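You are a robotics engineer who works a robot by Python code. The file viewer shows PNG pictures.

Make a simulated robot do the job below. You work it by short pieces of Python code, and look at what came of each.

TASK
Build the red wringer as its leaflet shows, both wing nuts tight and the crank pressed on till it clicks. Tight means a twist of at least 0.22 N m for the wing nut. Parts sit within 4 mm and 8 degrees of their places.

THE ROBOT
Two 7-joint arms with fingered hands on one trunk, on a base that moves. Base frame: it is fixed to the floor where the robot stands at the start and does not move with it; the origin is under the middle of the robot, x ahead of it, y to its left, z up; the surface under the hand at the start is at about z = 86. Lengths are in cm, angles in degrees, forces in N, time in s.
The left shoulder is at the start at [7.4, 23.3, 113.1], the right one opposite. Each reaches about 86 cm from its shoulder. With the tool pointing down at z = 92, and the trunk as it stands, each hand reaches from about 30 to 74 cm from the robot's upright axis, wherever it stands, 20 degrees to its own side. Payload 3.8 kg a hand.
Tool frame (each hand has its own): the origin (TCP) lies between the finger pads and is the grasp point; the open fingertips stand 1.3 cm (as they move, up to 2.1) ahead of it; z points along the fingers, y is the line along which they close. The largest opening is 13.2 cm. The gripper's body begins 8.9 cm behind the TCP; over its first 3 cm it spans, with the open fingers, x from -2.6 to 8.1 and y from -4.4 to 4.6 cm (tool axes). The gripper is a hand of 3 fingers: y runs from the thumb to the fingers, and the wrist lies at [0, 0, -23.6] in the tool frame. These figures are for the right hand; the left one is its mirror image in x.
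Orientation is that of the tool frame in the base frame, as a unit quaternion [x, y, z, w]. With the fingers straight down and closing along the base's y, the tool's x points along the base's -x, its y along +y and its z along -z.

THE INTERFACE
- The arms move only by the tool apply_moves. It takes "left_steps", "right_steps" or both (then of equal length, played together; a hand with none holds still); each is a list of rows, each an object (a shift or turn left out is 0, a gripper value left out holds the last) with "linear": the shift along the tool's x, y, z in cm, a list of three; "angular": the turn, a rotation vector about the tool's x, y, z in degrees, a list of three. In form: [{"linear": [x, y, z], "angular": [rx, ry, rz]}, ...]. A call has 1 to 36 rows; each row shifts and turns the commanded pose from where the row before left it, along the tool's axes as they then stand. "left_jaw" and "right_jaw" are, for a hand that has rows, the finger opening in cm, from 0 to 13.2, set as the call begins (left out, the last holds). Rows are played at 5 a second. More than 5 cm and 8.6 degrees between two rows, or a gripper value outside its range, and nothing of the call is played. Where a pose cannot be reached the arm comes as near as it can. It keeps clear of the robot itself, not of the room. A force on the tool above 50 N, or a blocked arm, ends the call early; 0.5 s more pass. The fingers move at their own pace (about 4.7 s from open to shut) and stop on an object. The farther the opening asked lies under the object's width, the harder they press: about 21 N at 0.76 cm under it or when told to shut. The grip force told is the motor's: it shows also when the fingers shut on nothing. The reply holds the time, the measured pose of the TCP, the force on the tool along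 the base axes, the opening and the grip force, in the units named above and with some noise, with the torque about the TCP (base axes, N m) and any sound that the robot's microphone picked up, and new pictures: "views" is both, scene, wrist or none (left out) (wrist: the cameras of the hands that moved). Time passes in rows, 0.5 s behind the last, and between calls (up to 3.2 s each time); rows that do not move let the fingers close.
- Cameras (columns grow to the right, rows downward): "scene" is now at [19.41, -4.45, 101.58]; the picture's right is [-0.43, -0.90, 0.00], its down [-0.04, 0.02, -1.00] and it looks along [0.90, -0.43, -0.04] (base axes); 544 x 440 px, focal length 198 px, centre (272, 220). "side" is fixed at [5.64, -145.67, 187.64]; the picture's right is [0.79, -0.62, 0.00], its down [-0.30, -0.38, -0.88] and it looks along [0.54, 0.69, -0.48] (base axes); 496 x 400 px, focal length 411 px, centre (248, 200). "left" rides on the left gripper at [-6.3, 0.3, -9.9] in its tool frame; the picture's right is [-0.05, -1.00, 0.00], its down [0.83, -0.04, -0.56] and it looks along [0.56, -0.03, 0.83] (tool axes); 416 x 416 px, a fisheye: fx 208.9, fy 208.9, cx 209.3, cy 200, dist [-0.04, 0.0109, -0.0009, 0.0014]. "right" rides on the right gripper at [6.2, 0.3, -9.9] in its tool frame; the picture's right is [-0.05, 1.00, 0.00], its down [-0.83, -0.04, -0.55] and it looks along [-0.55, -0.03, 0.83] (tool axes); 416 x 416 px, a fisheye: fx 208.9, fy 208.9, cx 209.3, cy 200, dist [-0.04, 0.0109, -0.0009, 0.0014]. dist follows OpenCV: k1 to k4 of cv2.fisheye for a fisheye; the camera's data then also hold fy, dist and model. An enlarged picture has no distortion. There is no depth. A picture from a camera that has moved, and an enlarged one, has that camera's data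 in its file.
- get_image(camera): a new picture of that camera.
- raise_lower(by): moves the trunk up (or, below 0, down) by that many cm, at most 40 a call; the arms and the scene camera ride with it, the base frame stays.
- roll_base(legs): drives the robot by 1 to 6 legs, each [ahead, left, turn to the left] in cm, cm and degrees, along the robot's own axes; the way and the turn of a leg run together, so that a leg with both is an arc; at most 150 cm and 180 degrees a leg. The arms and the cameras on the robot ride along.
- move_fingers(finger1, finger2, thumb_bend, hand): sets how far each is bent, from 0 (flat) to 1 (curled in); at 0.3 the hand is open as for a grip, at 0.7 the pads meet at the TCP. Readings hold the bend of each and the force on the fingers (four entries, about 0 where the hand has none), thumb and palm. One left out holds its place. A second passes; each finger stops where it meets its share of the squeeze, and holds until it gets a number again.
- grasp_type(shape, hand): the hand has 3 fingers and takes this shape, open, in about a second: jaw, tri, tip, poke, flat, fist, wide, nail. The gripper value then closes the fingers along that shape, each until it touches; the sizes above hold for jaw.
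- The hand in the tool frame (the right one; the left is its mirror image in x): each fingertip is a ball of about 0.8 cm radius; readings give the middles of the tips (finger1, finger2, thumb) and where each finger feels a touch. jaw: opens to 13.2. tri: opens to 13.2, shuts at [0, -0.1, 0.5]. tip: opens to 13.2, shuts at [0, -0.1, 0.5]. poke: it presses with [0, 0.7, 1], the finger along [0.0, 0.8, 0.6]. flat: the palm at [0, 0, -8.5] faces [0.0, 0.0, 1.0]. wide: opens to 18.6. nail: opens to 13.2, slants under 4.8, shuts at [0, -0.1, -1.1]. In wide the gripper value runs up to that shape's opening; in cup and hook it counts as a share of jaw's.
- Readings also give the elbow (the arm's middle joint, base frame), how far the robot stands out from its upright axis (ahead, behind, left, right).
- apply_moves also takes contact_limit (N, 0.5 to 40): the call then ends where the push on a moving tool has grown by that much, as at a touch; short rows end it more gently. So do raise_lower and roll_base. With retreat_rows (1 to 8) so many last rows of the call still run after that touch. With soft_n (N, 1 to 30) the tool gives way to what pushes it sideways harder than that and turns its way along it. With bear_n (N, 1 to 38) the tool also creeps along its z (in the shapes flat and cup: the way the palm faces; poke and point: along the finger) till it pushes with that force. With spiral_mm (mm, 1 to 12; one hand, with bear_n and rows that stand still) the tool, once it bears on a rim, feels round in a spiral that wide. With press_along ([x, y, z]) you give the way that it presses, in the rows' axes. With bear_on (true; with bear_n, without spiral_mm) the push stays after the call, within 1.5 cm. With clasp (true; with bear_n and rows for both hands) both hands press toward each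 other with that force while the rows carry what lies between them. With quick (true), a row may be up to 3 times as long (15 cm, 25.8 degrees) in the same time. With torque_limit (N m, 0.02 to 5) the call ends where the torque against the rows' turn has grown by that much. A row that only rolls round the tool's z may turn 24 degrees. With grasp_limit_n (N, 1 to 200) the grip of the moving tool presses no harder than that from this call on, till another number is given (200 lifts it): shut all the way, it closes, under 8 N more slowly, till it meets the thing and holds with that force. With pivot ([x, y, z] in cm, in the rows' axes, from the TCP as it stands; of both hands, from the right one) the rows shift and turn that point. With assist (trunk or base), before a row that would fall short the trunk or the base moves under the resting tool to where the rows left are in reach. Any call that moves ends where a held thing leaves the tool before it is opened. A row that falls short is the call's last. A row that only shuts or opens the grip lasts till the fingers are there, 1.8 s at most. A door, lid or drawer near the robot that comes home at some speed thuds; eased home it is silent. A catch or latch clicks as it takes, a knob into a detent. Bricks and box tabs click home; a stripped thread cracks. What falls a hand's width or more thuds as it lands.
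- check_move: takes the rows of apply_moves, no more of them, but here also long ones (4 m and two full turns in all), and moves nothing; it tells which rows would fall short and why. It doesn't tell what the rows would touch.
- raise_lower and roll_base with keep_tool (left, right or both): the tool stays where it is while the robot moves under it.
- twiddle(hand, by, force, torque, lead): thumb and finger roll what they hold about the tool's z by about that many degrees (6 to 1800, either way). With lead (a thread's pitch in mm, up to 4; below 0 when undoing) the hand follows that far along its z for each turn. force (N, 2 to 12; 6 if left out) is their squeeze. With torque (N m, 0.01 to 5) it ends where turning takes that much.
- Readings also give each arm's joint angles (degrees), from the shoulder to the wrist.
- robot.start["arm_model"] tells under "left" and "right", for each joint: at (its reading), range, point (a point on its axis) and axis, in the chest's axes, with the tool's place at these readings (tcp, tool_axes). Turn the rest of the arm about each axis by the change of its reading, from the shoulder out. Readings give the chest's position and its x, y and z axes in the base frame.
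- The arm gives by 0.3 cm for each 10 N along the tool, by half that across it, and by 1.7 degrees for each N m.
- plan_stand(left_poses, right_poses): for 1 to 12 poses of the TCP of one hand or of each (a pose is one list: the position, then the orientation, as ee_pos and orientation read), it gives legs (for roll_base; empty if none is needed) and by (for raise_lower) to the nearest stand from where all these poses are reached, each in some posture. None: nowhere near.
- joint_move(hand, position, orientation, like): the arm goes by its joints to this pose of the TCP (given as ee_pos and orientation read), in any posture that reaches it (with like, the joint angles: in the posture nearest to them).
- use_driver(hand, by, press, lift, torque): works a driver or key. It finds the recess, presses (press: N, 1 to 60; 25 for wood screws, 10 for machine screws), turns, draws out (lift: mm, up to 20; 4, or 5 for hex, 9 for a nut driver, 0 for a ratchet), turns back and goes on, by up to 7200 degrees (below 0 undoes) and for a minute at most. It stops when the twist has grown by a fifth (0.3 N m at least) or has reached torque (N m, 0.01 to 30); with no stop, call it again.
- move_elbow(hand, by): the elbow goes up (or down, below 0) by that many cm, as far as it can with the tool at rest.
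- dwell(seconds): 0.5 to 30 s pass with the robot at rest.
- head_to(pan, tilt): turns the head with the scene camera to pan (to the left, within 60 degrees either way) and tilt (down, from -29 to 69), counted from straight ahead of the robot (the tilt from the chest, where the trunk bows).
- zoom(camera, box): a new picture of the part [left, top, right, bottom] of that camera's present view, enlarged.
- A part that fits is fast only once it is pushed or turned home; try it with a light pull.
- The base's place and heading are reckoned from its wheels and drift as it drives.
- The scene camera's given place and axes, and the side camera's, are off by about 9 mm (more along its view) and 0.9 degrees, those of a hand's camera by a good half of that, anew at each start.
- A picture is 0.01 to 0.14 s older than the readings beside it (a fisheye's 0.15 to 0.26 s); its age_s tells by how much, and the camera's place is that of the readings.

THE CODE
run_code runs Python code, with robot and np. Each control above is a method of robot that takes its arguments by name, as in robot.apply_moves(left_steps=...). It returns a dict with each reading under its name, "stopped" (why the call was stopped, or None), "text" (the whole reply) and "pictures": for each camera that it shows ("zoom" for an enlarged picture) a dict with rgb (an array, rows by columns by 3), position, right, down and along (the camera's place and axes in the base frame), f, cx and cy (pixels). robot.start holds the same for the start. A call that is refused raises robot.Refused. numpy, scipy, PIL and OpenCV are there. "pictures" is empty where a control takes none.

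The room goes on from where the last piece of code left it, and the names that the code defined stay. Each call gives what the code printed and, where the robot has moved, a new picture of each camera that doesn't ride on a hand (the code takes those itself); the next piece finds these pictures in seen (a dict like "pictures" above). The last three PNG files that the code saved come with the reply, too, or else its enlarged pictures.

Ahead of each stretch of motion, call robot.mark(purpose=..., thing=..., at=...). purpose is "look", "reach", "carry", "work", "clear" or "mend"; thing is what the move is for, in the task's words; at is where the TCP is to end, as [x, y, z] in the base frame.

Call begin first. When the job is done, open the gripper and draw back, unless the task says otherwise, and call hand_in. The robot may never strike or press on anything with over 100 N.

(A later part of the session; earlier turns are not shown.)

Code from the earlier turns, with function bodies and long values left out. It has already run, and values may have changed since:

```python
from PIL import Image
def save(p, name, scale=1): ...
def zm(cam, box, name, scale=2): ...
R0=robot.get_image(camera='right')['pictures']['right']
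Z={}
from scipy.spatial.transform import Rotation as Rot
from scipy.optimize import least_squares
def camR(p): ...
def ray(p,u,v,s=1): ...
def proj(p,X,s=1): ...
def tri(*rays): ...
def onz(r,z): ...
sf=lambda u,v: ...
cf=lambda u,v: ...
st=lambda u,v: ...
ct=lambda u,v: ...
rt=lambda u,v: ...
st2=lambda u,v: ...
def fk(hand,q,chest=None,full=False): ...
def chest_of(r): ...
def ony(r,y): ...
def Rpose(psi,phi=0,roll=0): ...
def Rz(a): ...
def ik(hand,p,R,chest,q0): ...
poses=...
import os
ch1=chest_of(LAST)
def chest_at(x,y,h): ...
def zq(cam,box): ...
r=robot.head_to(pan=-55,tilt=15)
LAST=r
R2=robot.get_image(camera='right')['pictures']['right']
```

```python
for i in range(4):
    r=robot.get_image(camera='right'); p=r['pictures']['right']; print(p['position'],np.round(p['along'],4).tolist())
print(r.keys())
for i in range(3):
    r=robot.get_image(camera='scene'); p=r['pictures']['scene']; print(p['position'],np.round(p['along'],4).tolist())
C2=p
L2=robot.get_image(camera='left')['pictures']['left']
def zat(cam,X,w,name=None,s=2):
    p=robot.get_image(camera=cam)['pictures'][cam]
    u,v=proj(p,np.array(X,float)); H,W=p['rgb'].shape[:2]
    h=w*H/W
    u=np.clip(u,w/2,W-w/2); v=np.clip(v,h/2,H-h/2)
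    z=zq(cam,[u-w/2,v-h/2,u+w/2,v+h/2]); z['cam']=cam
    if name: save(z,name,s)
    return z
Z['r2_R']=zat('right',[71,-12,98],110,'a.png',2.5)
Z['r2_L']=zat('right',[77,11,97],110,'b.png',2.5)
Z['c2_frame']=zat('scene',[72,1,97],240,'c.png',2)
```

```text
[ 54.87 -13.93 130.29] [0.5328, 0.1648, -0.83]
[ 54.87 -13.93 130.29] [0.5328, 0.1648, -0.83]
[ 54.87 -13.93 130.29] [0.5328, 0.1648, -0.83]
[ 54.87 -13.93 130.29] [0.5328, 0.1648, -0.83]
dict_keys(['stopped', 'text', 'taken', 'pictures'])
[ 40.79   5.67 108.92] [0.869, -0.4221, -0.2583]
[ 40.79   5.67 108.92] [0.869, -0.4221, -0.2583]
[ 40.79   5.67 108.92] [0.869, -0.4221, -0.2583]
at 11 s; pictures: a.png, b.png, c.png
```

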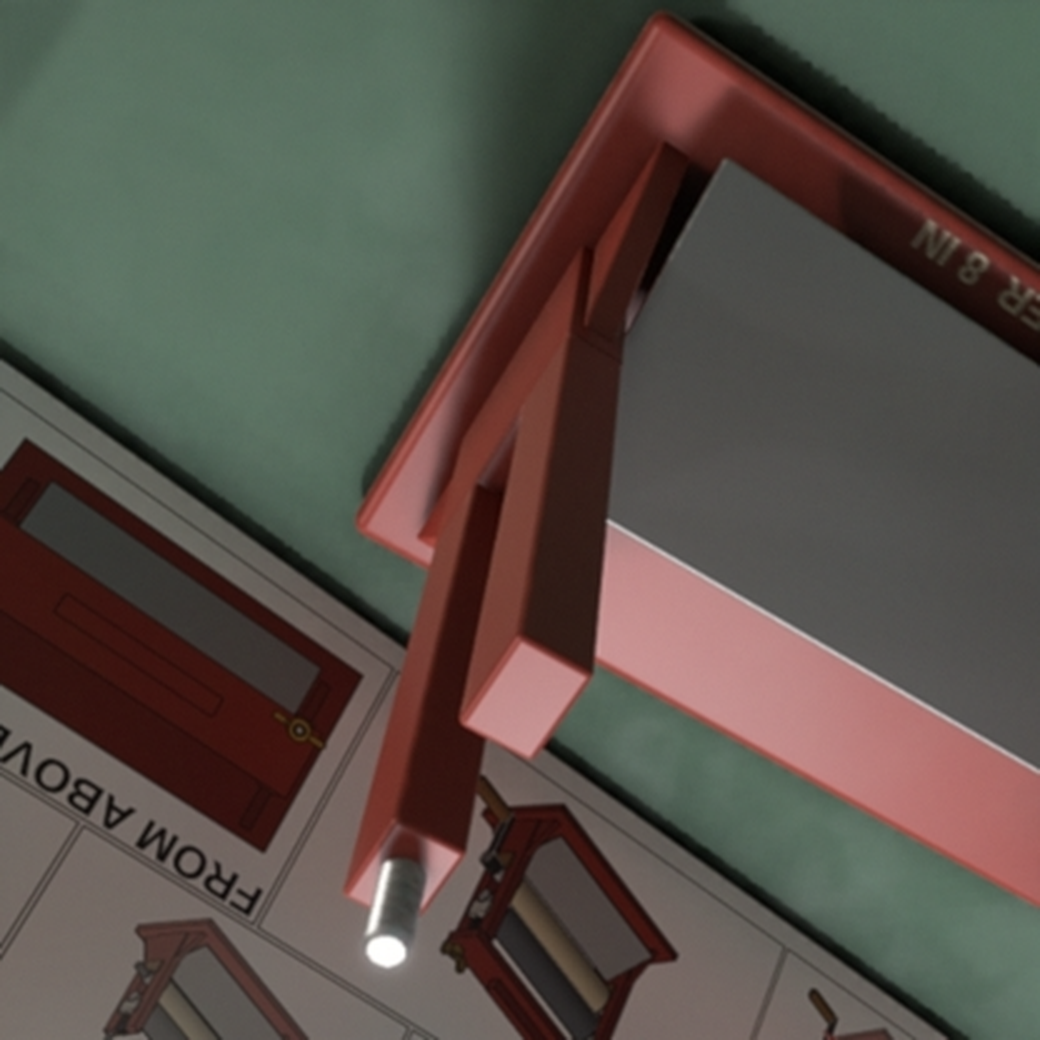

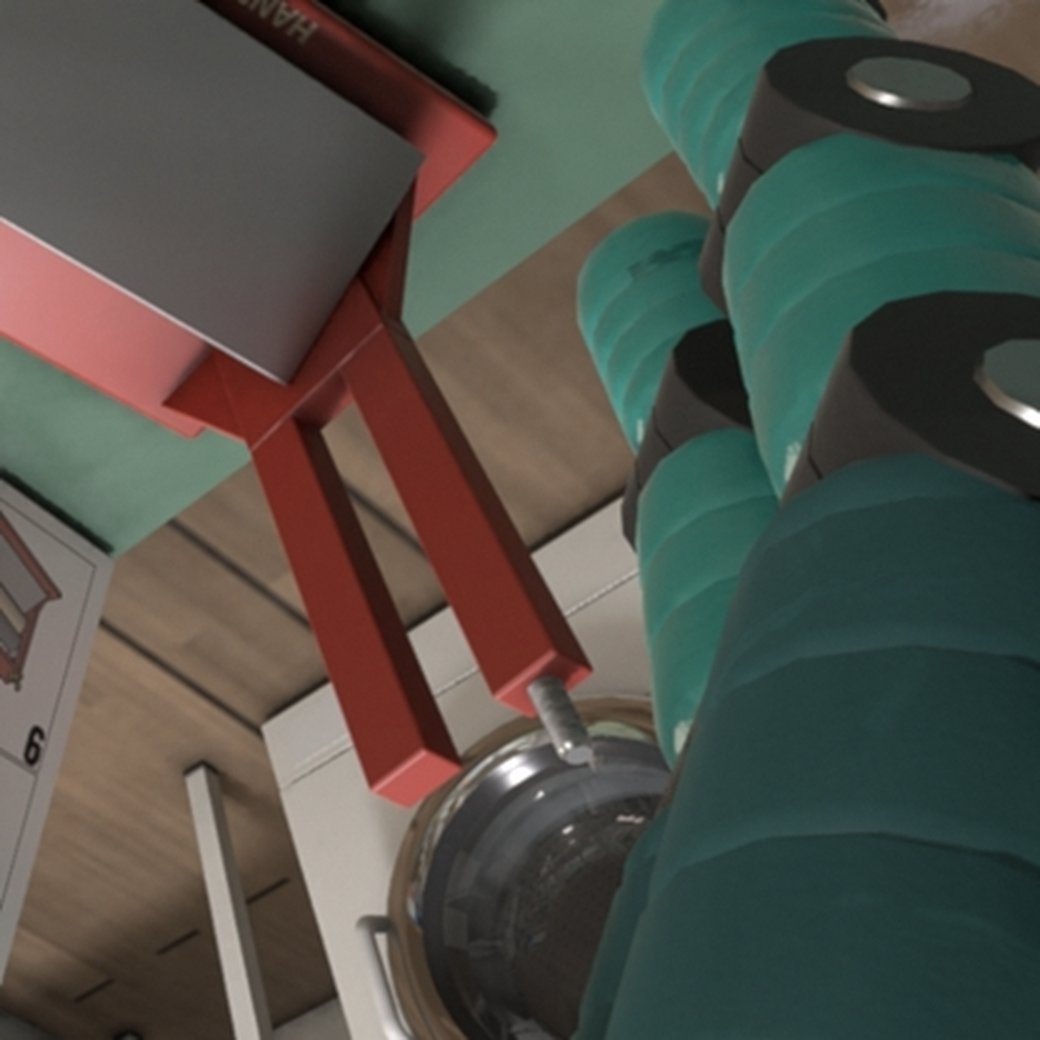

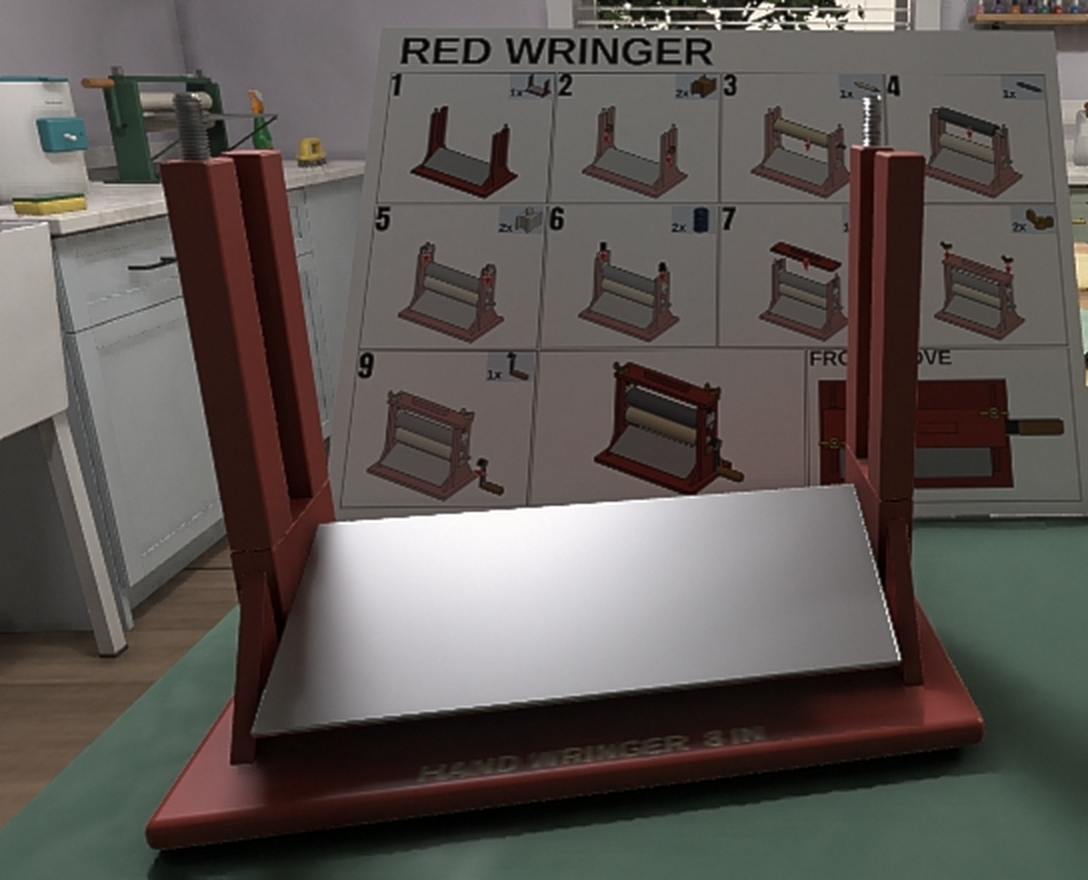

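```python
Z['r2_blocks']=zat('right',[62,-34,88],80,'a.png',2.5)
Z['c2_blocks']=zat('scene',[61,-33,88],125,'b.png',2)
save(Z['r0_blocks'],'c.png',2.5)
```

```text
at 11 s; pictures: a.png, b.png, c.png
```

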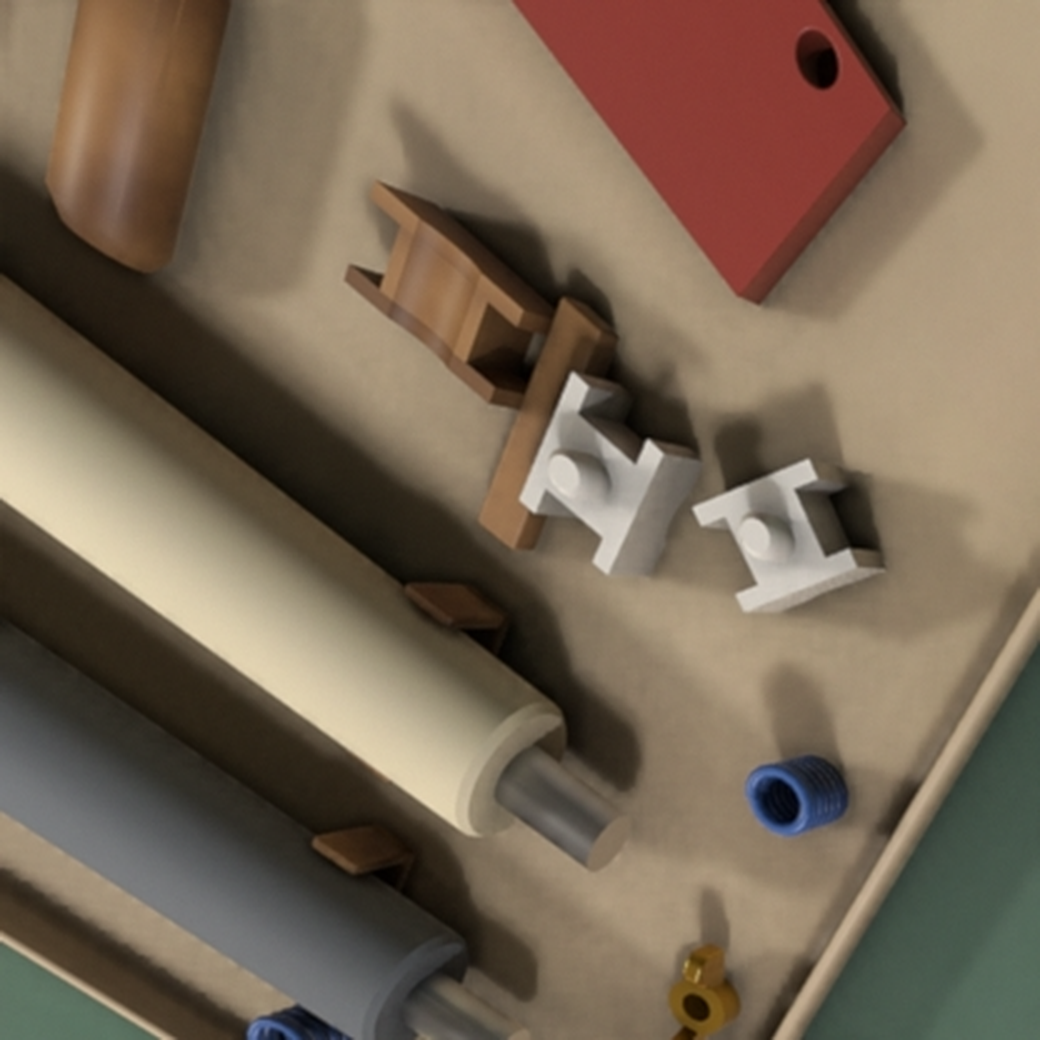

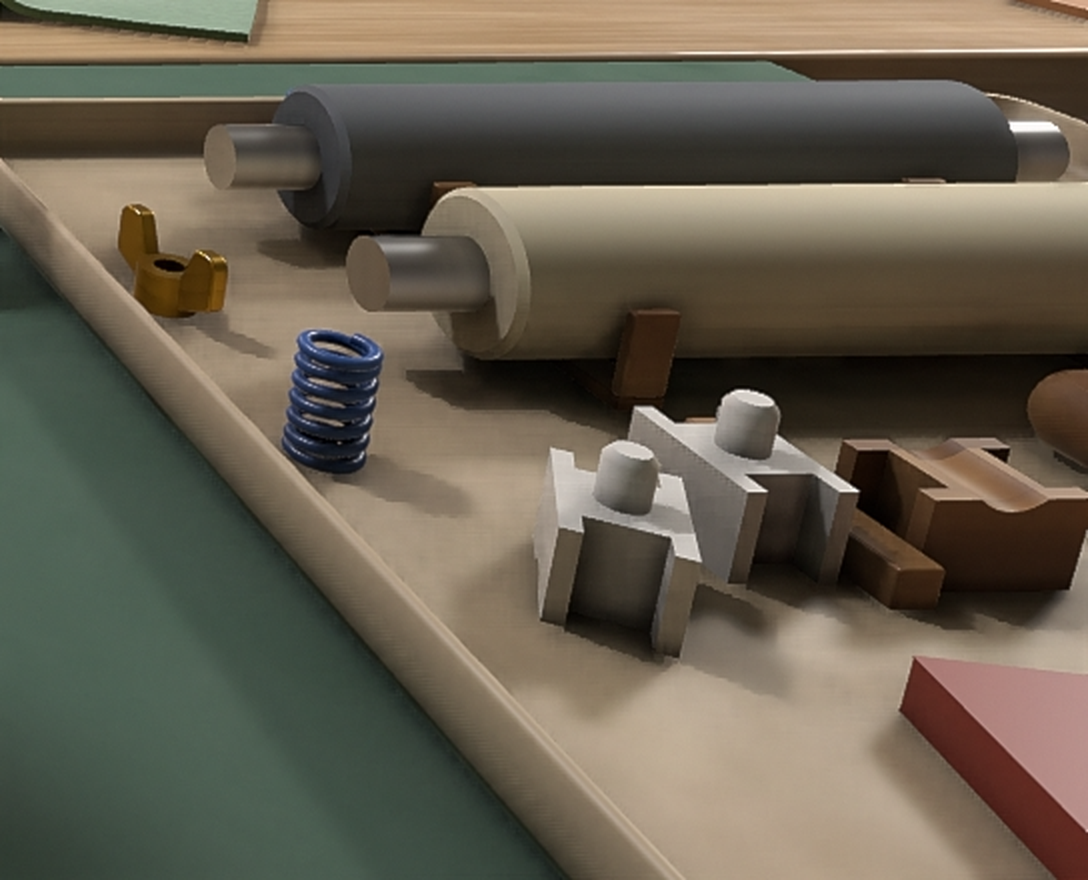

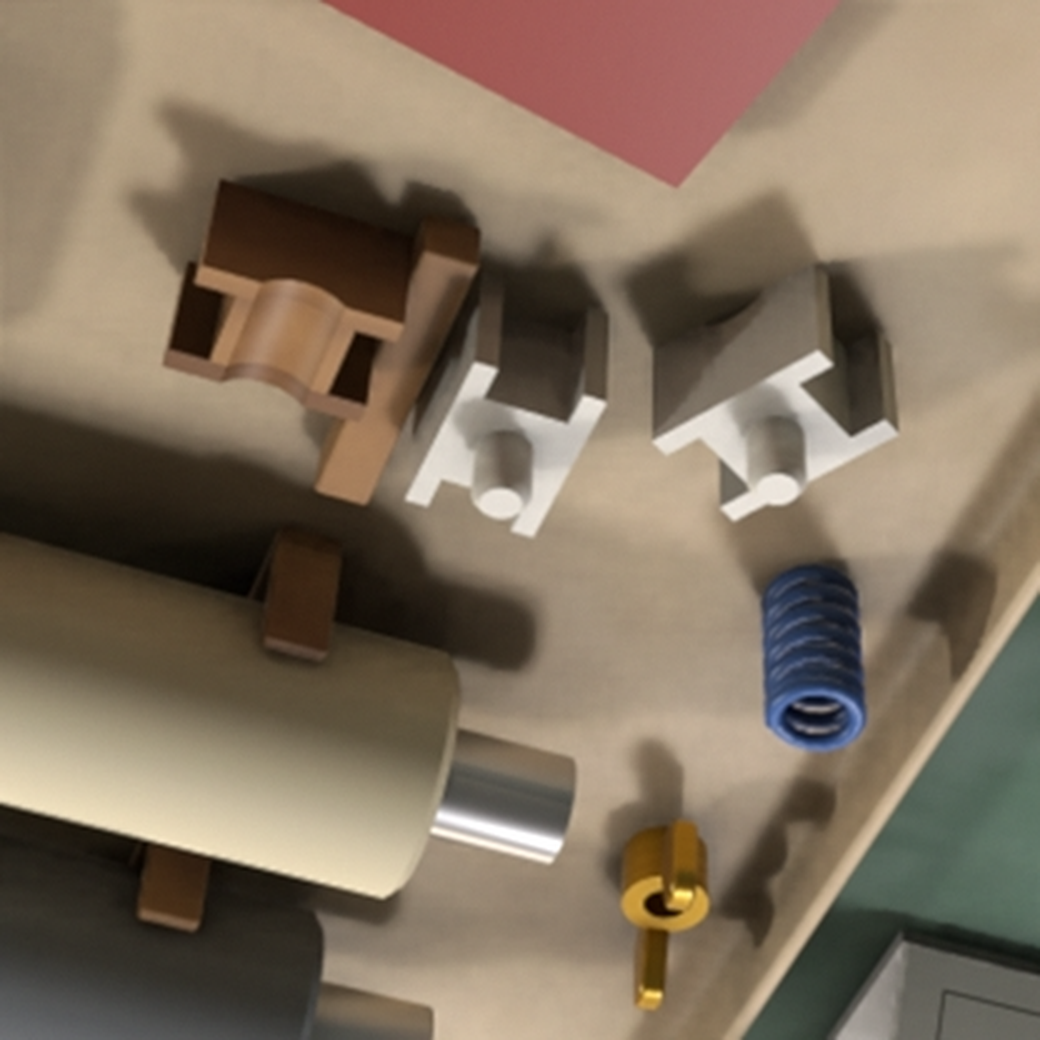

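```python
P={}; PRI={}
def par(n,v,sig=None):
    P[n]=np.atleast_1d(np.array(v,float))
    if sig is not None: PRI[n]=(P[n].copy(),np.atleast_1d(np.array(sig,float)))
par('right',[0]*6,[.35,.35,.45,.4,.4,.4]); par('left',[0]*6,[.35,.35,.45,.4,.4,.4]); par('scene',[0]*6,[.6,.6,.9,.6,.6,.6]); par('side',[0]*6,[.8,.8,1.1,.7,.7,.7])
par('st0',[0]*3,[.4,.4,.4]); par('st1',[0]*3,[.2,.2,.3])
par('fr',[75.2,-0.7,-16]); par('frd',[11.7,0.75,1.1,3.1,106.8,108.8,93.4])
par('bd',[1.7,1.25,0.85,1.0]); par('z0',[86.3]); par('hw',[2.1,1.1]); par('hb',[2.1])
par('w1',[58.7,-30.5,-55]); par('w2',[58.8,-35,-25]); par('b1',[56,-38.5,65]); par('b2',[60.2,-64.3,65])
def cal(p,cam,st=None,Q=None):
    Q=Q or P; c=Q[cam]; R=camR(p); pos=np.array(p['position'])+R@c[:3]; R=R@Rot.from_rotvec(np.radians(c[3:])).as_matrix()
    if st:
        s=Q[st]; M=Rz(s[2]); o=np.array([21,6.5,0]); pos=M@(pos-o)+o+np.array([s[0],s[1],0]); R=M@R
    q={k:v for k,v in p.items()}; q.update(position=pos,right=R[:,0],down=R[:,1],along=R[:,2]); return q
def loc(pose,f,l,z):
    a=np.radians(pose[2]); return np.array([pose[0]+f*np.cos(a)-l*np.sin(a),pose[1]+f*np.sin(a)+l*np.cos(a),z])
def point(k,Q):
    if isinstance(k,str): return Q[k]
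    if k[0]=='post': # side(+1 left), f index (-2,-1,1,2), outer(+1)/inner(-1), level
        L,w,s,o,zt,zs,zb=Q['frd']; _,sd,fi,oi,lv=k[:5]; fr=Q[k[5]] if len(k)>5 else Q['fr']
        return loc(fr,np.sign(fi)*(s if abs(fi)==1 else o),sd*(L+oi*w),zt if lv=='t' else zb)
    if k[0]=='stud':
        L,w,s,o,zt,zs,zb=Q['frd']; fr=Q[k[2]] if len(k)>2 else Q['fr']; return loc(fr,-k[1]*(s+o)/2,k[1]*L,zs)
    n=k[0]; h=Q['hw'][0] if n[0]=='w' else Q['hb'][0]; bl,bw,bi,bc=Q['bd']; z0=Q['z0'][0]
    if k[1]=='sp': return loc(Q[n],0,0,z0+h+Q['hw'][1])
    if k[3]=='c': return loc(Q[n],k[1]*bc,k[2]*bi,z0+h)
    return loc(Q[n],k[1]*bl,k[2]*bw,z0+(h if k[3]=='t' else 0))
OBS={}
def obs(name,cam,st,s,d,sig=2.0):
    OBS[name]=(cam,st,s,d,sig)
    for k,uv in d.items():
        if isinstance(k,str) and k not in P: par(k,onz(ray(Z[name],*uv,s),88.5),[30,30,30])
po=lambda *a:('post',)+a
obs('r2_R','right',None,2.5,{po(-1,-2,1,'t'):(524,638),po(-1,-2,-1,'t'):(592,673),po(-1,-1,-1,'t'):(535,758),po(-1,-1,1,'t'):(461,721),po(-1,1,1,'t'):(400,822),po(-1,1,-1,'t'):(463,853),po(-1,2,1,'t'):(344,891),('stud',-1):(386,950),po(-1,1,1,'b'):(477,484),po(-1,-2,1,'b'):(571,333),'pFR':(726,160)})
obs('r2_L','right',None,2.5,{po(1,1,-1,'t'):(424,748),po(1,1,1,'t'):(461,767),po(1,2,1,'t'):(407,807),po(1,2,-1,'t'):(370,789),po(1,-2,-1,'t'):(554,651),po(1,-2,1,'t'):(592,672),po(1,-1,-1,'t'):(495,697),('stud',1):(578,755),'pFL':(425,156),'pBL':(287,383),po(1,-2,-1,'b'):(384,322),po(1,2,-1,'b'):(251,450)})
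obs('c2_frame','scene',None,2,{('stud',1):(186,96),('stud',-1):(871,97),po(1,-2,1,'t'):(160,164),po(1,-2,-1,'t'):(208,163),po(1,-1,-1,'t'):(234,157),po(1,1,-1,'t'):(262,154),po(1,2,-1,'t'):(281,151),po(-1,-2,-1,'t'):(888,155),po(-1,-2,1,'t'):(924,154),po(-1,1,-1,'t'):(861,148),po(-1,2,-1,'t'):(851,146),'pFL':(251,736),'pFR':(900,660),'pBL':(319,524),'pBR':(854,485),po(1,-2,1,'b'):(231,552),po(1,-2,-1,'b'):(270,549),po(-1,-2,-1,'b'):(881,502),po(-1,-2,1,'b'):(912,500),po(1,2,-1,'b'):(330,481)})
obs('s_frame','side',None,2.4,{('stud',1):(375,100),('stud',-1):(603,322),po(-1,-2,1,'t'):(479,402),po(-1,-1,1,'t'):(530,394),po(-1,-1,-1,'t'):(523,377),po(-1,-2,-1,'t'):(473,385),po(-1,1,1,'t'):(585,381),po(-1,2,1,'t'):(636,373),po(-1,2,-1,'t'):(628,358),po(-1,1,-1,'t'):(579,367),po(1,-2,-1,'t'):(360,153),po(1,-1,-1,'t'):(405,147),po(1,-2,1,'t'):(355,141),po(1,1,-1,'t'):(456,137),po(1,2,-1,'t'):(502,131),po(1,2,1,'t'):(496,118),po(1,1,1,'t'):(451,124),po(-1,-2,1,'b'):(511,696),po(-1,2,1,'b'):(661,665),'pFR':(416,790),'pFL':(314,535)})
obs('c_frame','scene','st0',2,{('stud',1):(236,61),('stud',-1):(989,95),po(1,-2,1,'t'):(195,121),po(1,-2,-1,'t'):(246,121),po(1,2,-1,'t'):(353,140),po(-1,-2,-1,'t'):(952,137),'pFL':(182,704),'pFR':(935,665),'pBL':(333,537),po(1,-2,1,'b'):(211,532),po(1,2,-1,'b'):(365,503),po(-1,-2,-1,'b'):(958,511)})
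obs('r0_blocks','right','st0',2.5,{('w2',-1,-1,'t'):(475,362),('w2',-1,1,'t'):(607,403),('w2',1,1,'t'):(533,537),('w2',1,-1,'t'):(405,499),('w2','sp'):(498,502),('w1',-1,-1,'t'):(818,350),('w1',-1,1,'t'):(898,432),('w1',1,1,'t'):(733,522),('w1',1,-1,'t'):(653,442),('w1','sp'):(778,489),('b1',-1,1,'t'):(198,264),('b1',1,1,'t'):(403,324),('b1',1,-1,'t'):(358,421),('b1',-1,-1,'t'):(163,363),('b1',-1,1,'b'):(221,181),'sp1':(815,718),'nut1':(665,904),'barFL':(677,187)})
obs('r1_blocks','right','st1',2.5,{('w2',-1,-1,'t'):(208,57),('w2',-1,1,'t'):(364,116),('w2',1,1,'t'):(301,326),('w2',1,-1,'t'):(152,270),('w2','sp'):(237,222),('w2',-1,1,'c'):(323,148),('w2',1,1,'c'):(287,274),('w2',1,-1,'c'):(194,240),('w1',-1,-1,'t'):(592,38),('w1',-1,1,'t'):(697,167),('w1',1,1,'t'):(524,301),('w1',1,-1,'t'):(420,178),('w1','sp'):(546,200),('w1',-1,1,'c'):(644,170),('w1',-1,-1,'c'):(580,91),('w1',1,-1,'c'):(472,174),('w1',1,1,'c'):(539,252),'sp1':(636,571),'nut1':(521,913)})
obs('r2_blocks','right',None,2.5,{('w2',-1,-1,'t'):(571,373),('w2',-1,1,'t'):(664,451),('w2',1,1,'t'):(608,575),('w2',1,-1,'t'):(520,500),('w2','sp'):(565,472),('w1',-1,-1,'t'):(808,460),('w1',-1,1,'t'):(860,567),('w1',1,1,'t'):(745,613),('w1',1,-1,'t'):(693,508),('w1','sp'):(755,535),('b1',-1,1,'t'):(377,181),('b1',1,-1,'t'):(490,402),('b1',-1,-1,'t'):(345,279),'sp1':(775,799),'nut1':(695,1006),'barFL':(740,296),'holeL':(817,59),'creamL':(607,844)})
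obs('c2_blocks','scene',None,2,{('w1',-1,1,'t'):(558,528),('w1',-1,-1,'t'):(700,561),('w1',1,1,'t'):(551,448),('w1',-1,1,'b'):(540,619),('w1',-1,-1,'b'):(680,657),('w1','sp'):(631,450),('w2',-1,1,'t'):(748,491),('w2',-1,-1,'t'):(859,490),('w2',1,1,'t'):(633,407),('w2',-1,1,'b'):(728,583),('w2','sp'):(751,398),('b1',1,1,'t'):(934,501),('b1',1,-1,'t'):(843,439),('b1',-1,-1,'t'):(995,438),('b1',-1,1,'b'):(1069,589),'sp1':(340,345),'nut1':(170,265),'barFL':(915,657),'creamL':(368,273),'greyL':(220,157)})
obs('s_tray1','side',None,2.2,{('w1',-1,-1,'t'):(135,237),('w1',1,-1,'t'):(262,266),('w1',1,1,'t'):(302,208),('w1',-1,1,'t'):(177,181),('w1','sp'):(216,184),('w2',-1,-1,'t'):(245,358),('w2',1,-1,'t'):(390,338),('w2',1,1,'t'):(382,278),('w2',-1,1,'t'):(239,296),('w2','sp'):(313,277),'sp1':(427,92),'nut1':(743,97),('b1',1,1,'t'):(234,395),('b1',1,-1,'t'):(335,382),('b1',-1,1,'b'):(253,562),('b1',-1,-1,'b'):(354,548),'barFL':(79,362),'greyL':(942,110)})
obs('s_tray2','side',None,2.2,{('b2',1,1,'t'):(789,467),('b2',1,-1,'t'):(878,457),'nut2':(294,563),'creamT':(610,488),'greyR':(904,378)})
obs('c_tray','scene','st0',2,{('w1','sp'):(204,401),('w2','sp'):(307,385),'sp1':(105,376),'holeL':(381,553),'nut2':(941,442),'barFL':(322,497),('b1',1,1,'t'):(389,434),('b1',-1,1,'t'):(490,433),('b1',-1,1,'b'):(489,495)})
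obs('r1_br2','right','st1',2,{('b2',1,-1,'t'):(332,289),('b2',1,1,'t'):(330,221),('b2',1,1,'b'):(376,200),('b2',-1,1,'t'):(208,179),('b2',1,-1,'b'):(377,263)})
def solve(fixed=(),verbose=True):
    names=[n for n in P if n not in fixed]; idx=np.cumsum([0]+[len(P[n]) for n in names])
    def un(x):
        Q=dict(P); Q.update({n:x[idx[i]:idx[i+1]] for i,n in enumerate(names)}); return Q
    def res(x,rep=False):
        Q=un(x); out=[]
        for n,(cam,st,s,d,sig) in OBS.items():
            e=(np.atleast_2d(proj(cal(Z[n],cam,st,Q),np.array([point(k,Q) for k in d]),s))-np.array(list(d.values())))
            if rep: print(n,'rms %.1f'%np.sqrt((e**2).mean()),[(k,np.round(ee).tolist()) for k,ee in zip(d,e) if np.abs(ee).max()>2.2*sig])
            out.append(e.ravel()/sig)
        for n,(v,sg) in PRI.items(): out.append((Q[n]-v)/sg)
        for fn in EXTRA: out.append(np.atleast_1d(fn(Q)))
        return np.concatenate(out)
    s=least_squares(res,np.concatenate([P[n] for n in names]),loss='soft_l1',f_scale=1.5)
    P.update(un(s.x)); 
    if verbose: res(s.x,True)
    sd=np.sqrt(np.diag(np.linalg.pinv(s.jac.T@s.jac))); return un(sd)
EXTRA=[]
SD=solve()
for n in P: print(n,P[n],SD[n])
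```

```text
r2_R rms 1.8 []
r2_L rms 0.7 []
c2_frame rms 0.9 []
s_frame rms 0.9 []
c_frame rms 1.2 []
r0_blocks rms 1.2 []
r1_blocks rms 1.1 []
r2_blocks rms 1.0 []
c2_blocks rms 0.8 []
s_tray1 rms 1.0 []
s_tray2 rms 0.5 []
c_tray rms 0.9 []
r1_br2 rms 1.4 []
right [ 0.33  0.16 -0.64 -0.39 -0.25 -0.14] [0.2  0.2  0.34 0.08 0.12 0.14]
left [-0. -0. -0.  0. -0.  0.] [0.35 0.35 0.45 0.4  0.4  0.4 ]
scene [-0.13 -0.15  0.33 -0.07  0.3  -0.01] [0.26 0.34 0.11 0.12 0.17 0.06]
side [-0.61  0.31 -0.16  0.07  0.05 -0.06] [0.52 0.38 0.61 0.11 0.16 0.13]
st0 [-0.06 -0.   -0.4 ] [0.14 0.09 0.09]
st1 [-0.2   0.16 -0.39] [0.1  0.08 0.09]
fr [ 74.47  -1.43 -15.95] [0.21 0.26 0.17]
frd [ 11.47   0.64   1.13   2.98 106.89 108.92  93.73] [0.04 0.01 0.02 0.02 0.36 0.36 0.38]
bd [1.7  1.16 0.72 1.03] [0.01 0.01 0.01 0.01]
z0 [86.68] [0.38]
hw [2.15 1.2 ] [0.02 0.02]
hb [2.14] [0.03]
w1 [ 58.27 -30.74 -56.25] [0.2  0.25 0.29]
w2 [ 58.34 -35.26 -25.52] [0.21 0.25 0.3 ]
b1 [ 55.78 -38.66  64.88] [0.21 0.26 0.36]
b2 [ 59.87 -64.07  62.17] [0.27 0.31 0.98]
pFR [64.94 -9.77 89.39] [0.19 0.25 0.38]
pFL [70.77 10.72 89.28] [0.2  0.26 0.39]
pBL [78.03  8.6  92.85] [0.23 0.27 0.39]
pBR [ 80.2  -16.38  88.63] [23.79 13.42 12.41]
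sp1 [ 64.36 -30.27  89.6 ] [0.21 0.25 0.38]
nut1 [ 71.58 -33.34  87.9 ] [0.24 0.26 0.39]
barFL [ 53.64 -32.11  87.81] [0.19 0.24 0.38]
holeL [ 48.92 -30.41  87.82] [0.19 0.24 0.38]
creamL [ 67.06 -35.1   89.24] [0.24 0.28 0.4 ]
greyL [ 74.26 -38.37  89.29] [0.25 0.28 0.39]
nut2 [ 48.46 -56.24  87.89] [0.23 0.29 0.38]
creamT [ 55.88 -59.43  88.39] [10.85 18.35 21.11]
greyR [ 64.1  -60.87  88.38] [12.4  17.75 20.77]
at 11 s; pictures: none, as the robot has not moved
```

```python
from PIL import ImageDraw
def toolpose(r,h='right'): return np.array(r[h+'_ee_pos']),Rot.from_quat(r[h+'_orientation']).as_matrix()
def tipsW(r,h='right'):
    p,R=toolpose(r,h); return np.array(r[h+'_fingertips'])@R.T+p
def sph(z,C,rad):
    d=C-np.array(z['position']); D=np.linalg.norm(d); d/=D; a=np.cross(d,[0.1,0.2,1]); a/=np.linalg.norm(a); b=np.cross(d,a); t=np.linspace(0,2*np.pi,40)
    rr=rad*np.sqrt(1-(rad/D)**2)
    return C-d*rad*rad/D+rr*(np.outer(np.cos(t),a)+np.outer(np.sin(t),b))
def draw(z,cam,name,s=2,lines=(),balls=(),st=None,gain=1.0):
    zc=cal(z,cam,st); a=np.asarray(z['rgb']).astype(float)
    if gain!=1: a=255*(a/255)**(1/gain)
    im=Image.fromarray(a.astype(np.uint8)); im=im.resize((int(im.width*s),int(im.height*s)),Image.LANCZOS); d=ImageDraw.Draw(im)
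    for l in lines: d.line([tuple(p-0.5) for p in proj(zc,np.array(l),s)],fill=(0,255,0),width=1)
    for C,rad in balls: d.line([tuple(p-0.5) for p in proj(zc,sph(zc,np.array(C,float),rad),s)],fill=(255,255,0),width=1)
    im.save(name)
T=tipsW(LAST); print(T)
Z['r2_tips']=zq('right',[60,110,370,290]); draw(Z['r2_tips'],'right','a.png',3,balls=[(t,.8) for t in T],gain=1.5)
Z['c2_tips']=zat('scene',T.mean(0),120); draw(Z['c2_tips'],'scene','b.png',2,balls=[(t,.8) for t in T],gain=1.5)
Z['s2_tips']=zat('side',T.mean(0),70); draw(Z['s2_tips'],'side','c.png',2,balls=[(t,.8) for t in list(T)+list(tipsW(LAST,'left'))],gain=1.2)
```

```text
[[ 57.39  -5.49 120.03]
 [ 59.62  -4.66 119.95]
 [ 63.5  -19.1  120.09]]
at 11 s; pictures: a.png, b.png, c.png
```

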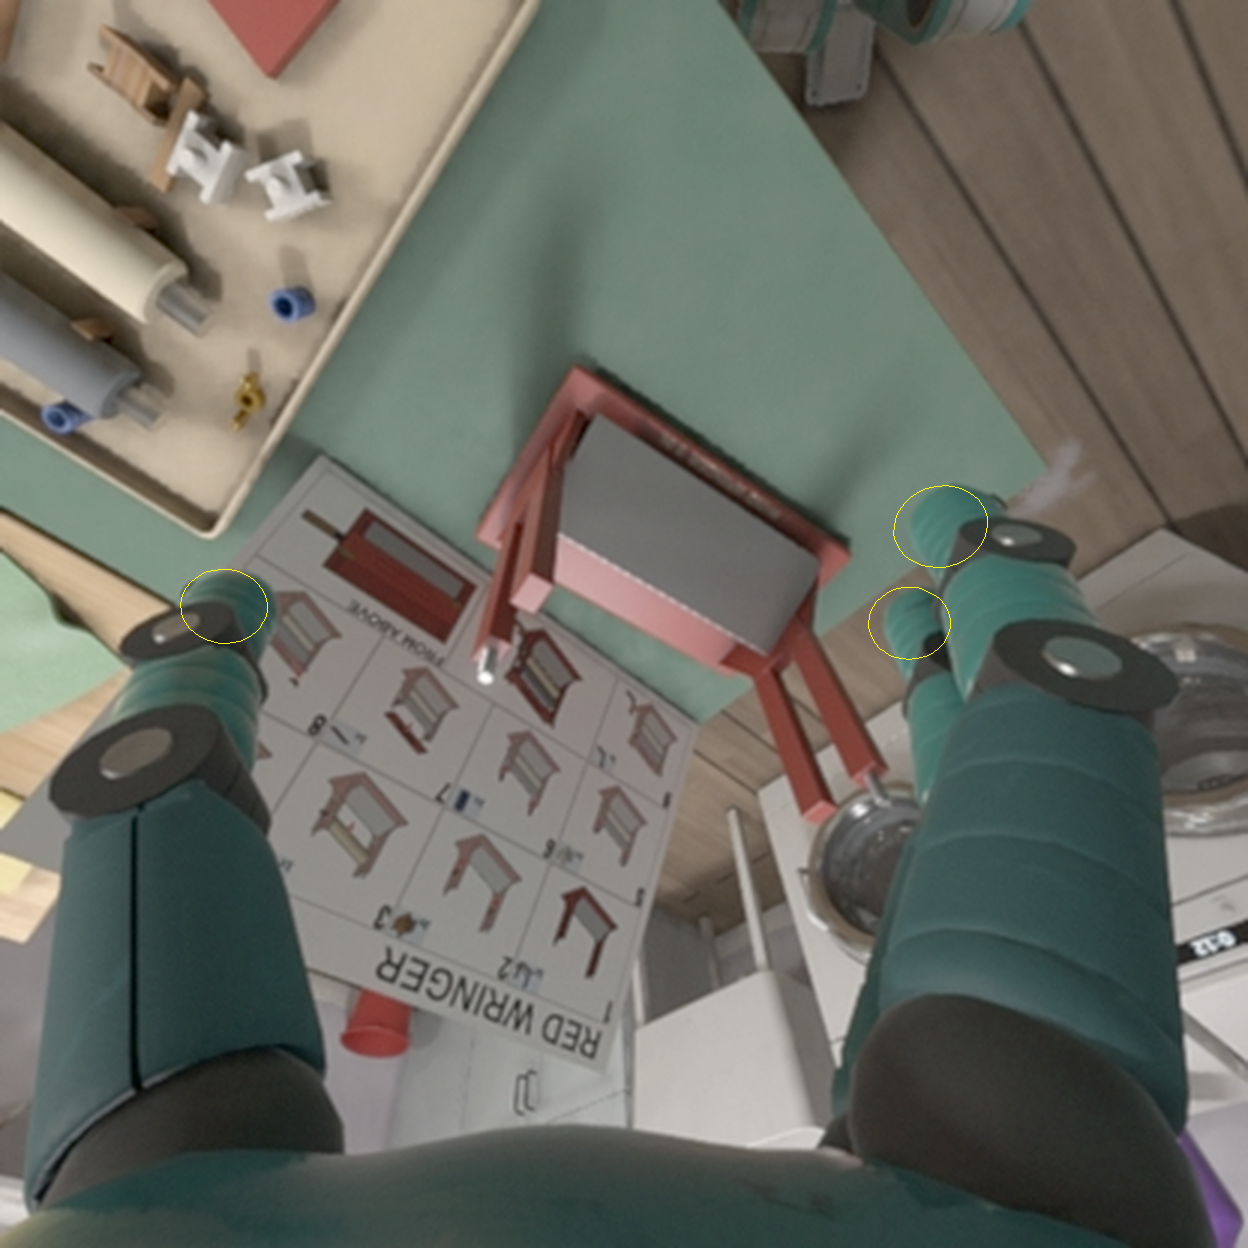

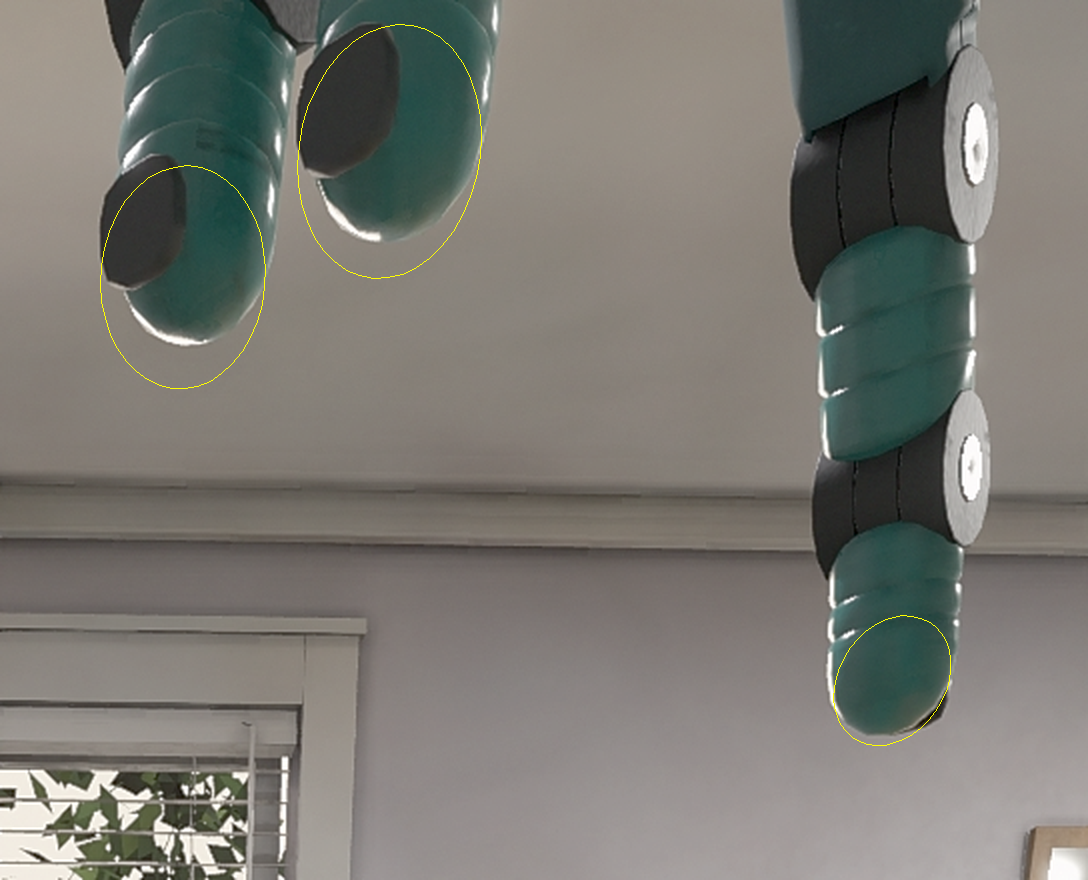

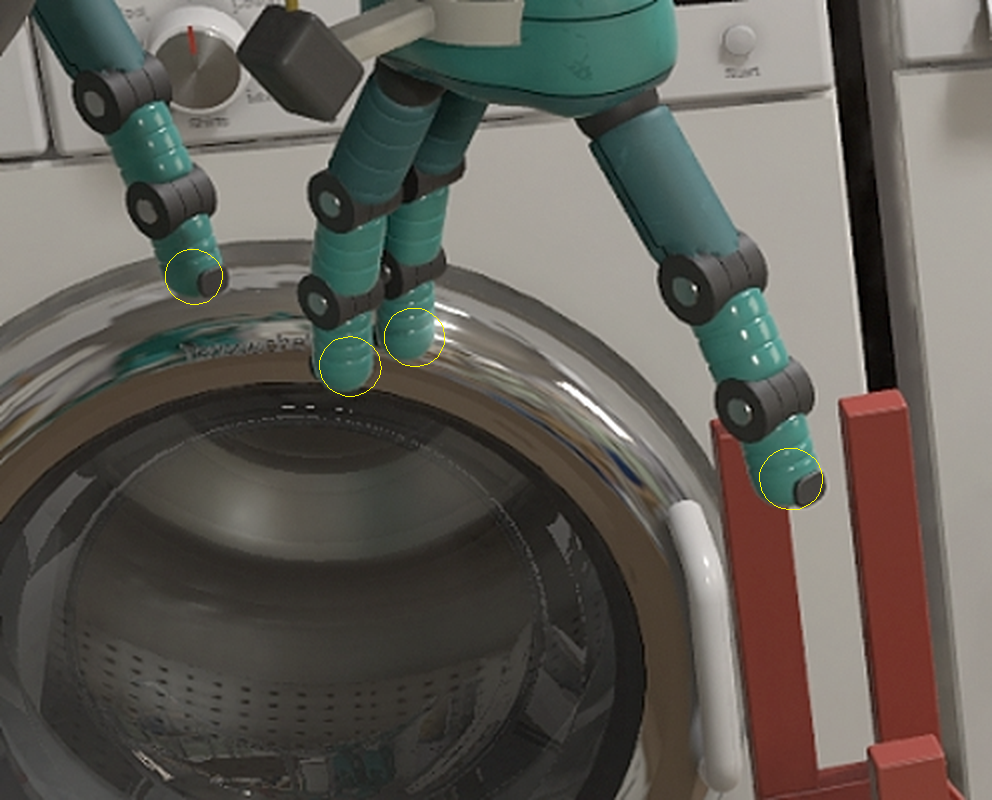

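```python
for rr,pp in [(robot.start,R0),(LAST,R2)]:
    p,R=toolpose(rr); print(R.T@(pp['position']-p), np.round(R.T@camR(pp),4).tolist())
par('tipr',[0.76],[0.04])
p2,Rt2=toolpose(LAST)
TN=np.array([[1.18,7.41,.49],[-1.2,7.41,.5],[0.0,-7.48,.42]])@Rt2.T+p2
SIL=[('r2_tips','right',3,TN[0],[(910,523),(922,498),(950,487)]),('r2_tips','right',3,TN[1],[(885,620),(893,597),(915,586)]),('r2_tips','right',3,TN[2],[(272,607),(262,583),(235,570),(205,580)]),
('c2_tips','scene',2,TN[1],[(190,345),(140,320),(240,322)]),('c2_tips','scene',2,TN[0],[(380,241),(335,218),(440,218)]),('c2_tips','scene',2,TN[2],[(880,735),(840,715),(828,680)])]
def silres(Q):
    out=[]
    for n,cam,s,C,pts in SIL:
        zc=cal(Z[n],cam,None,Q)
        for u,v in pts:
            o,d=ray(zc,u,v,s); out.append((np.linalg.norm(np.cross(C-o,d))-Q['tipr'][0])/(0.05 if cam=='right' else 0.1))
    return np.array(out)
EXTRA=[silres]
SD=solve(); print(silres(P))
for n in ['right','scene','side','tipr','fr','frd','bd','z0','hw','hb','w1','w2','b1','b2','sp1','nut1']: print(n,P[n],SD[n])
```

```text
[ 6.3   0.31 -9.76] [[-0.0515, -0.831, -0.5539], [0.9987, -0.0428, -0.0288], [0.0002, -0.5546, 0.8321]]
[ 6.36  0.33 -9.8 ] [[-0.0508, -0.83, -0.5554], [0.9987, -0.0434, -0.0263], [-0.0023, -0.556, 0.8311]]
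r2_R rms 1.8 []
r2_L rms 0.8 []
c2_frame rms 1.0 []
s_frame rms 0.9 []
c_frame rms 1.2 []
r0_blocks rms 1.2 [(('b1', -1, 1, 't'), [4.0, 1.0])]
r1_blocks rms 1.1 []
r2_blocks rms 1.1 []
c2_blocks rms 0.8 []
s_tray1 rms 1.0 []
s_tray2 rms 0.5 []
c_tray rms 1.1 []
r1_br2 rms 1.4 []
[-0.29 -0.3  -1.34 -1.03  0.38  0.84 -0.37 -0.04  0.7   0.17 -0.47 -0.85  0.22 -0.25 -0.22  0.04  0.75  0.84  1.38]
right [ 0.14  0.21 -0.56 -0.34 -0.28 -0.08] [0.04 0.05 0.05 0.07 0.1  0.09]
scene [-0.1  -0.09  0.46 -0.2   0.35 -0.05] [0.08 0.09 0.06 0.08 0.14 0.04]
side [-0.31  0.43 -0.85  0.04  0.09  0.  ] [0.38 0.32 0.38 0.11 0.13 0.11]
tipr [0.75] [0.03]
fr [ 74.69  -1.56 -16.  ] [0.06 0.05 0.12]
frd [ 11.52   0.64   1.13   3.   106.72 108.76  93.49] [0.03 0.01 0.02 0.01 0.08 0.08 0.1 ]
bd [1.71 1.16 0.73 1.04] [0.01 0.01 0.01 0.01]
z0 [86.45] [0.1]
hw [2.16 1.21] [0.02 0.02]
hb [2.14] [0.03]
w1 [ 58.36 -30.99 -56.29] [0.06 0.06 0.27]
w2 [ 58.43 -35.53 -25.56] [0.07 0.07 0.28]
b1 [ 55.85 -38.94  64.82] [0.08 0.07 0.35]
b2 [ 59.93 -64.47  62.12] [0.13 0.13 0.97]
sp1 [ 64.48 -30.53  89.36] [0.07 0.07 0.1 ]
nut1 [ 71.73 -33.62  87.64] [0.08 0.08 0.11]
at 11 s; pictures: none, as the robot has not moved
```

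```python
from scipy.spatial.transform import Slerp
from scipy.ndimage import gaussian_filter1d
CMD={h:toolpose(LAST,h) for h in ['left','right']}
def rows_from(hand,seq):
    p,R=CMD[hand]; rows=[]
    for q,S in seq:
        rows.append({'linear':[float(v) for v in R.T@(q-p)],'angular':[float(v) for v in np.degrees(Rot.from_matrix(R.T@S).as_rotvec())]}); p,R=np.array(q,float),S
    return rows
def plan(hand,wps,v=3.5,w=7.5,rnd=2.0,n=None,ease=True):
    pts=[CMD[hand]]+[(np.array(p,float),R) for p,R in wps]
    T=[0]
    for (p,R),(q,S) in zip(pts[:-1],pts[1:]):
        T.append(T[-1]+max(np.linalg.norm(q-p)/v,np.degrees(Rot.from_matrix(R.T@S).magnitude())/w,1e-3))
    T=np.array(T); tt=np.linspace(0,T[-1],600)
    X=np.stack([np.interp(tt,T,[p[i] for p,_ in pts]) for i in range(3)],1)
    if len(pts)>2 and rnd>0:
        sg=rnd/v/(tt[1]); pad=min(599,int(4*sg)+1)
        Xp=np.concatenate([2*X[0]-X[pad:0:-1],X,2*X[-1]-X[-2:-pad-2:-1]]); X=gaussian_filter1d(Xp,sg,axis=0,mode='nearest')[pad:-pad]
        X[0]=pts[0][0]; X[-1]=pts[-1][0]
    sl=Slerp(T,Rot.from_matrix([R for _,R in pts]))
    N=n or int(np.ceil(T[-1]+(1.6 if ease else 0)-1e-6))
    wt=np.ones(N)
    if ease and N>=4: wt[0]=.5; wt[-1]=.25; wt[-2]=.65
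    s=np.minimum(np.cumsum(wt)/wt.sum()*T[-1],T[-1])
    return [(np.array([np.interp(t,tt,X[:,i]) for i in range(3)]),sl(t).as_matrix()) for t in s]
def brief(r,h='right'):
    p,R=toolpose(r,h); e=np.degrees(Rot.from_matrix(R@CMD[h][1].T).as_rotvec())
    print('t',r['time'],'stop:',r['stopped'],'| pos',p,'err',p-CMD[h][0],e,'F',r[h+'_force'],'M',r[h+'_torque'],'w',r[h+'_grip_width'],'gf',r[h+'_grip_force'],'ff',r[h+'_finger forces'])
    print('   tips',r[h+'_fingertips'],'q',r[h+'_joint angles'],'elb',r[h+'_elbow'],'chest',r['chest position'])
    known=('time','left_','right_','trunk','robot x','stands','chest','head pan','stops so far')
    std=('ee_pos','orientation','force:','torque:','grip_width','grip_force','shape','bend','finger forces','fingertips','joint angles','elbow')
    for l in r['text'].split('\n'):
        if not l.startswith(known) or (l.startswith(('left_','right_')) and not l.split('_',1)[1].startswith(std)): print('   >',l)
def run(right=None,left=None,quiet=False,**kw):
    global LAST
    a={}
    if right is not None: a['right_steps']=rows_from('right',right)
    if left is not None: a['left_steps']=rows_from('left',left)
    r=robot.apply_moves(**a,**kw); LAST=r
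    for h,s in (('right',right),('left',left)):
        if s is None: continue
        CMD[h]=toolpose(r,h) if r['stopped'] else (np.array(s[-1][0],float),s[-1][1])
        if not quiet or r['stopped']: brief(r,h)
    return r
def hold(n,h='right'): return [CMD[h]]*n
def chk(wps,h='right'):
    r=robot.check_move(**{h+'_steps':rows_from(h,[(np.array(p,float),R) for p,R in wps])}); print(r['text'])
def slot(sd,z,f=0,l=0): return loc(P['fr'],f,sd*P['frd'][0]+l,z)
A=Rpose(-115.2,-9); B=Rpose(-16,-9); C=Rpose(-118,9); D=Rpose(-16,9)
chk([([55.9,-38.9,95],A),([55.9,-38.9,88.8],A),([55.9,-38.9,100],A),(slot(1,114),B),(slot(1,99),B),(slot(1,114),B),([60,-64.5,98],C),([60,-64.5,88.8],C),([60,-64.5,98],C),(slot(-1,114),D),(slot(-1,99),D)])
```

```text
every row is in reach
right fingertips at the last pose, as now bent (base frame): [[70.6, -20.1, 98.7], [68.3, -19.5, 98.3], [73.5, -5.5, 98.6]]
at 11 s; pictures: scene, side
```

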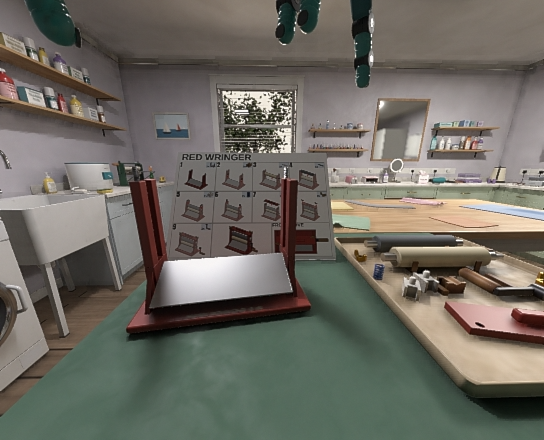

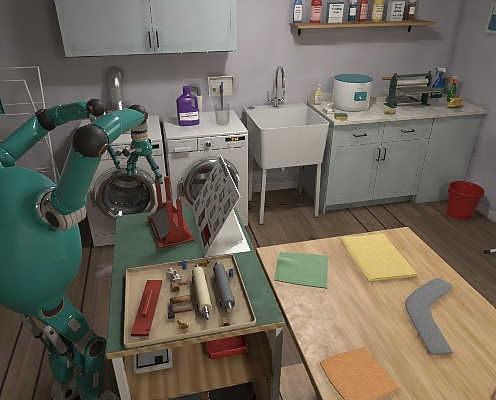

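```python
def blocklines(M,t,h=None,spig=False):
    bl,bw,bi,bc=P['bd']; h=h or P['hb'][0]
    o=[(-bl,-bw),(bl,-bw),(bl,-bi),(bc,-bi),(bc,bi),(bl,bi),(bl,bw),(-bl,bw),(-bl,bi),(-bc,bi),(-bc,-bi),(-bl,-bi),(-bl,-bw)]
    L=[[(x,y,h) for x,y in o]]+[[(x*bl,y*bw,0),(x*bl,y*bw,h)] for x in(-1,1) for y in(-1,1)]
    return [np.array(l)@M.T+t for l in L]
def bl_world(n): return blocklines(Rz(P[n][2]),np.array([P[n][0],P[n][1],P['z0'][0]]))
robot.mark(purpose='reach',thing='first brown bearing block',at=[55.8,-39.05,88.8])
r=run(plan('right',[([56.5,-35,105],A),([55.8,-39.05,93],A)],v=3),right_jaw=4.0)
Z['r3']=zat('right',[55.85,-38.94,88.5],150); draw(Z['r3'],'right','a.png',2.5,lines=bl_world('b1')+bl_world('w1')+bl_world('w2'),balls=[(t,.75) for t in tipsW(r)],gain=1.3)
p,R=toolpose(r); pp=Z['r3']; print(R.T@(pp['position']-p), np.round(R.T@camR(pp),4).tolist())
```

```text
t 14.2 stop: None | pos [ 55.65 -39.2   93.04] err [-0.15 -0.15  0.04] [ 0.27 -0.2  -0.14] F [-0.4, -0.1, -0.7] M [-0.02, 0.0, 0.0] w 4.11 gf 0.1 ff [0.0, 0.0, 0.0, 0.0, 0.1, 0.0]
   tips [[1.17, 2.8, 0.55], [-1.26, 2.73, 0.51], [-0.02, -2.96, 0.42]] q [61.5, 137.1, -97.0, 121.0, -61.2, 45.3, 26.8] elb [30.45, -43.49, 135.03] chest [19.45, 5.89, 118.26]
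   > right joints allow a turn about the tool's z of: [200.0, -200.0]
[ 6.2   0.17 -9.83] [[-0.0504, -0.8318, -0.5528], [0.9987, -0.0438, -0.0251], [-0.0033, -0.5534, 0.8329]]
at 14 s; pictures: scene, side, a.png
```

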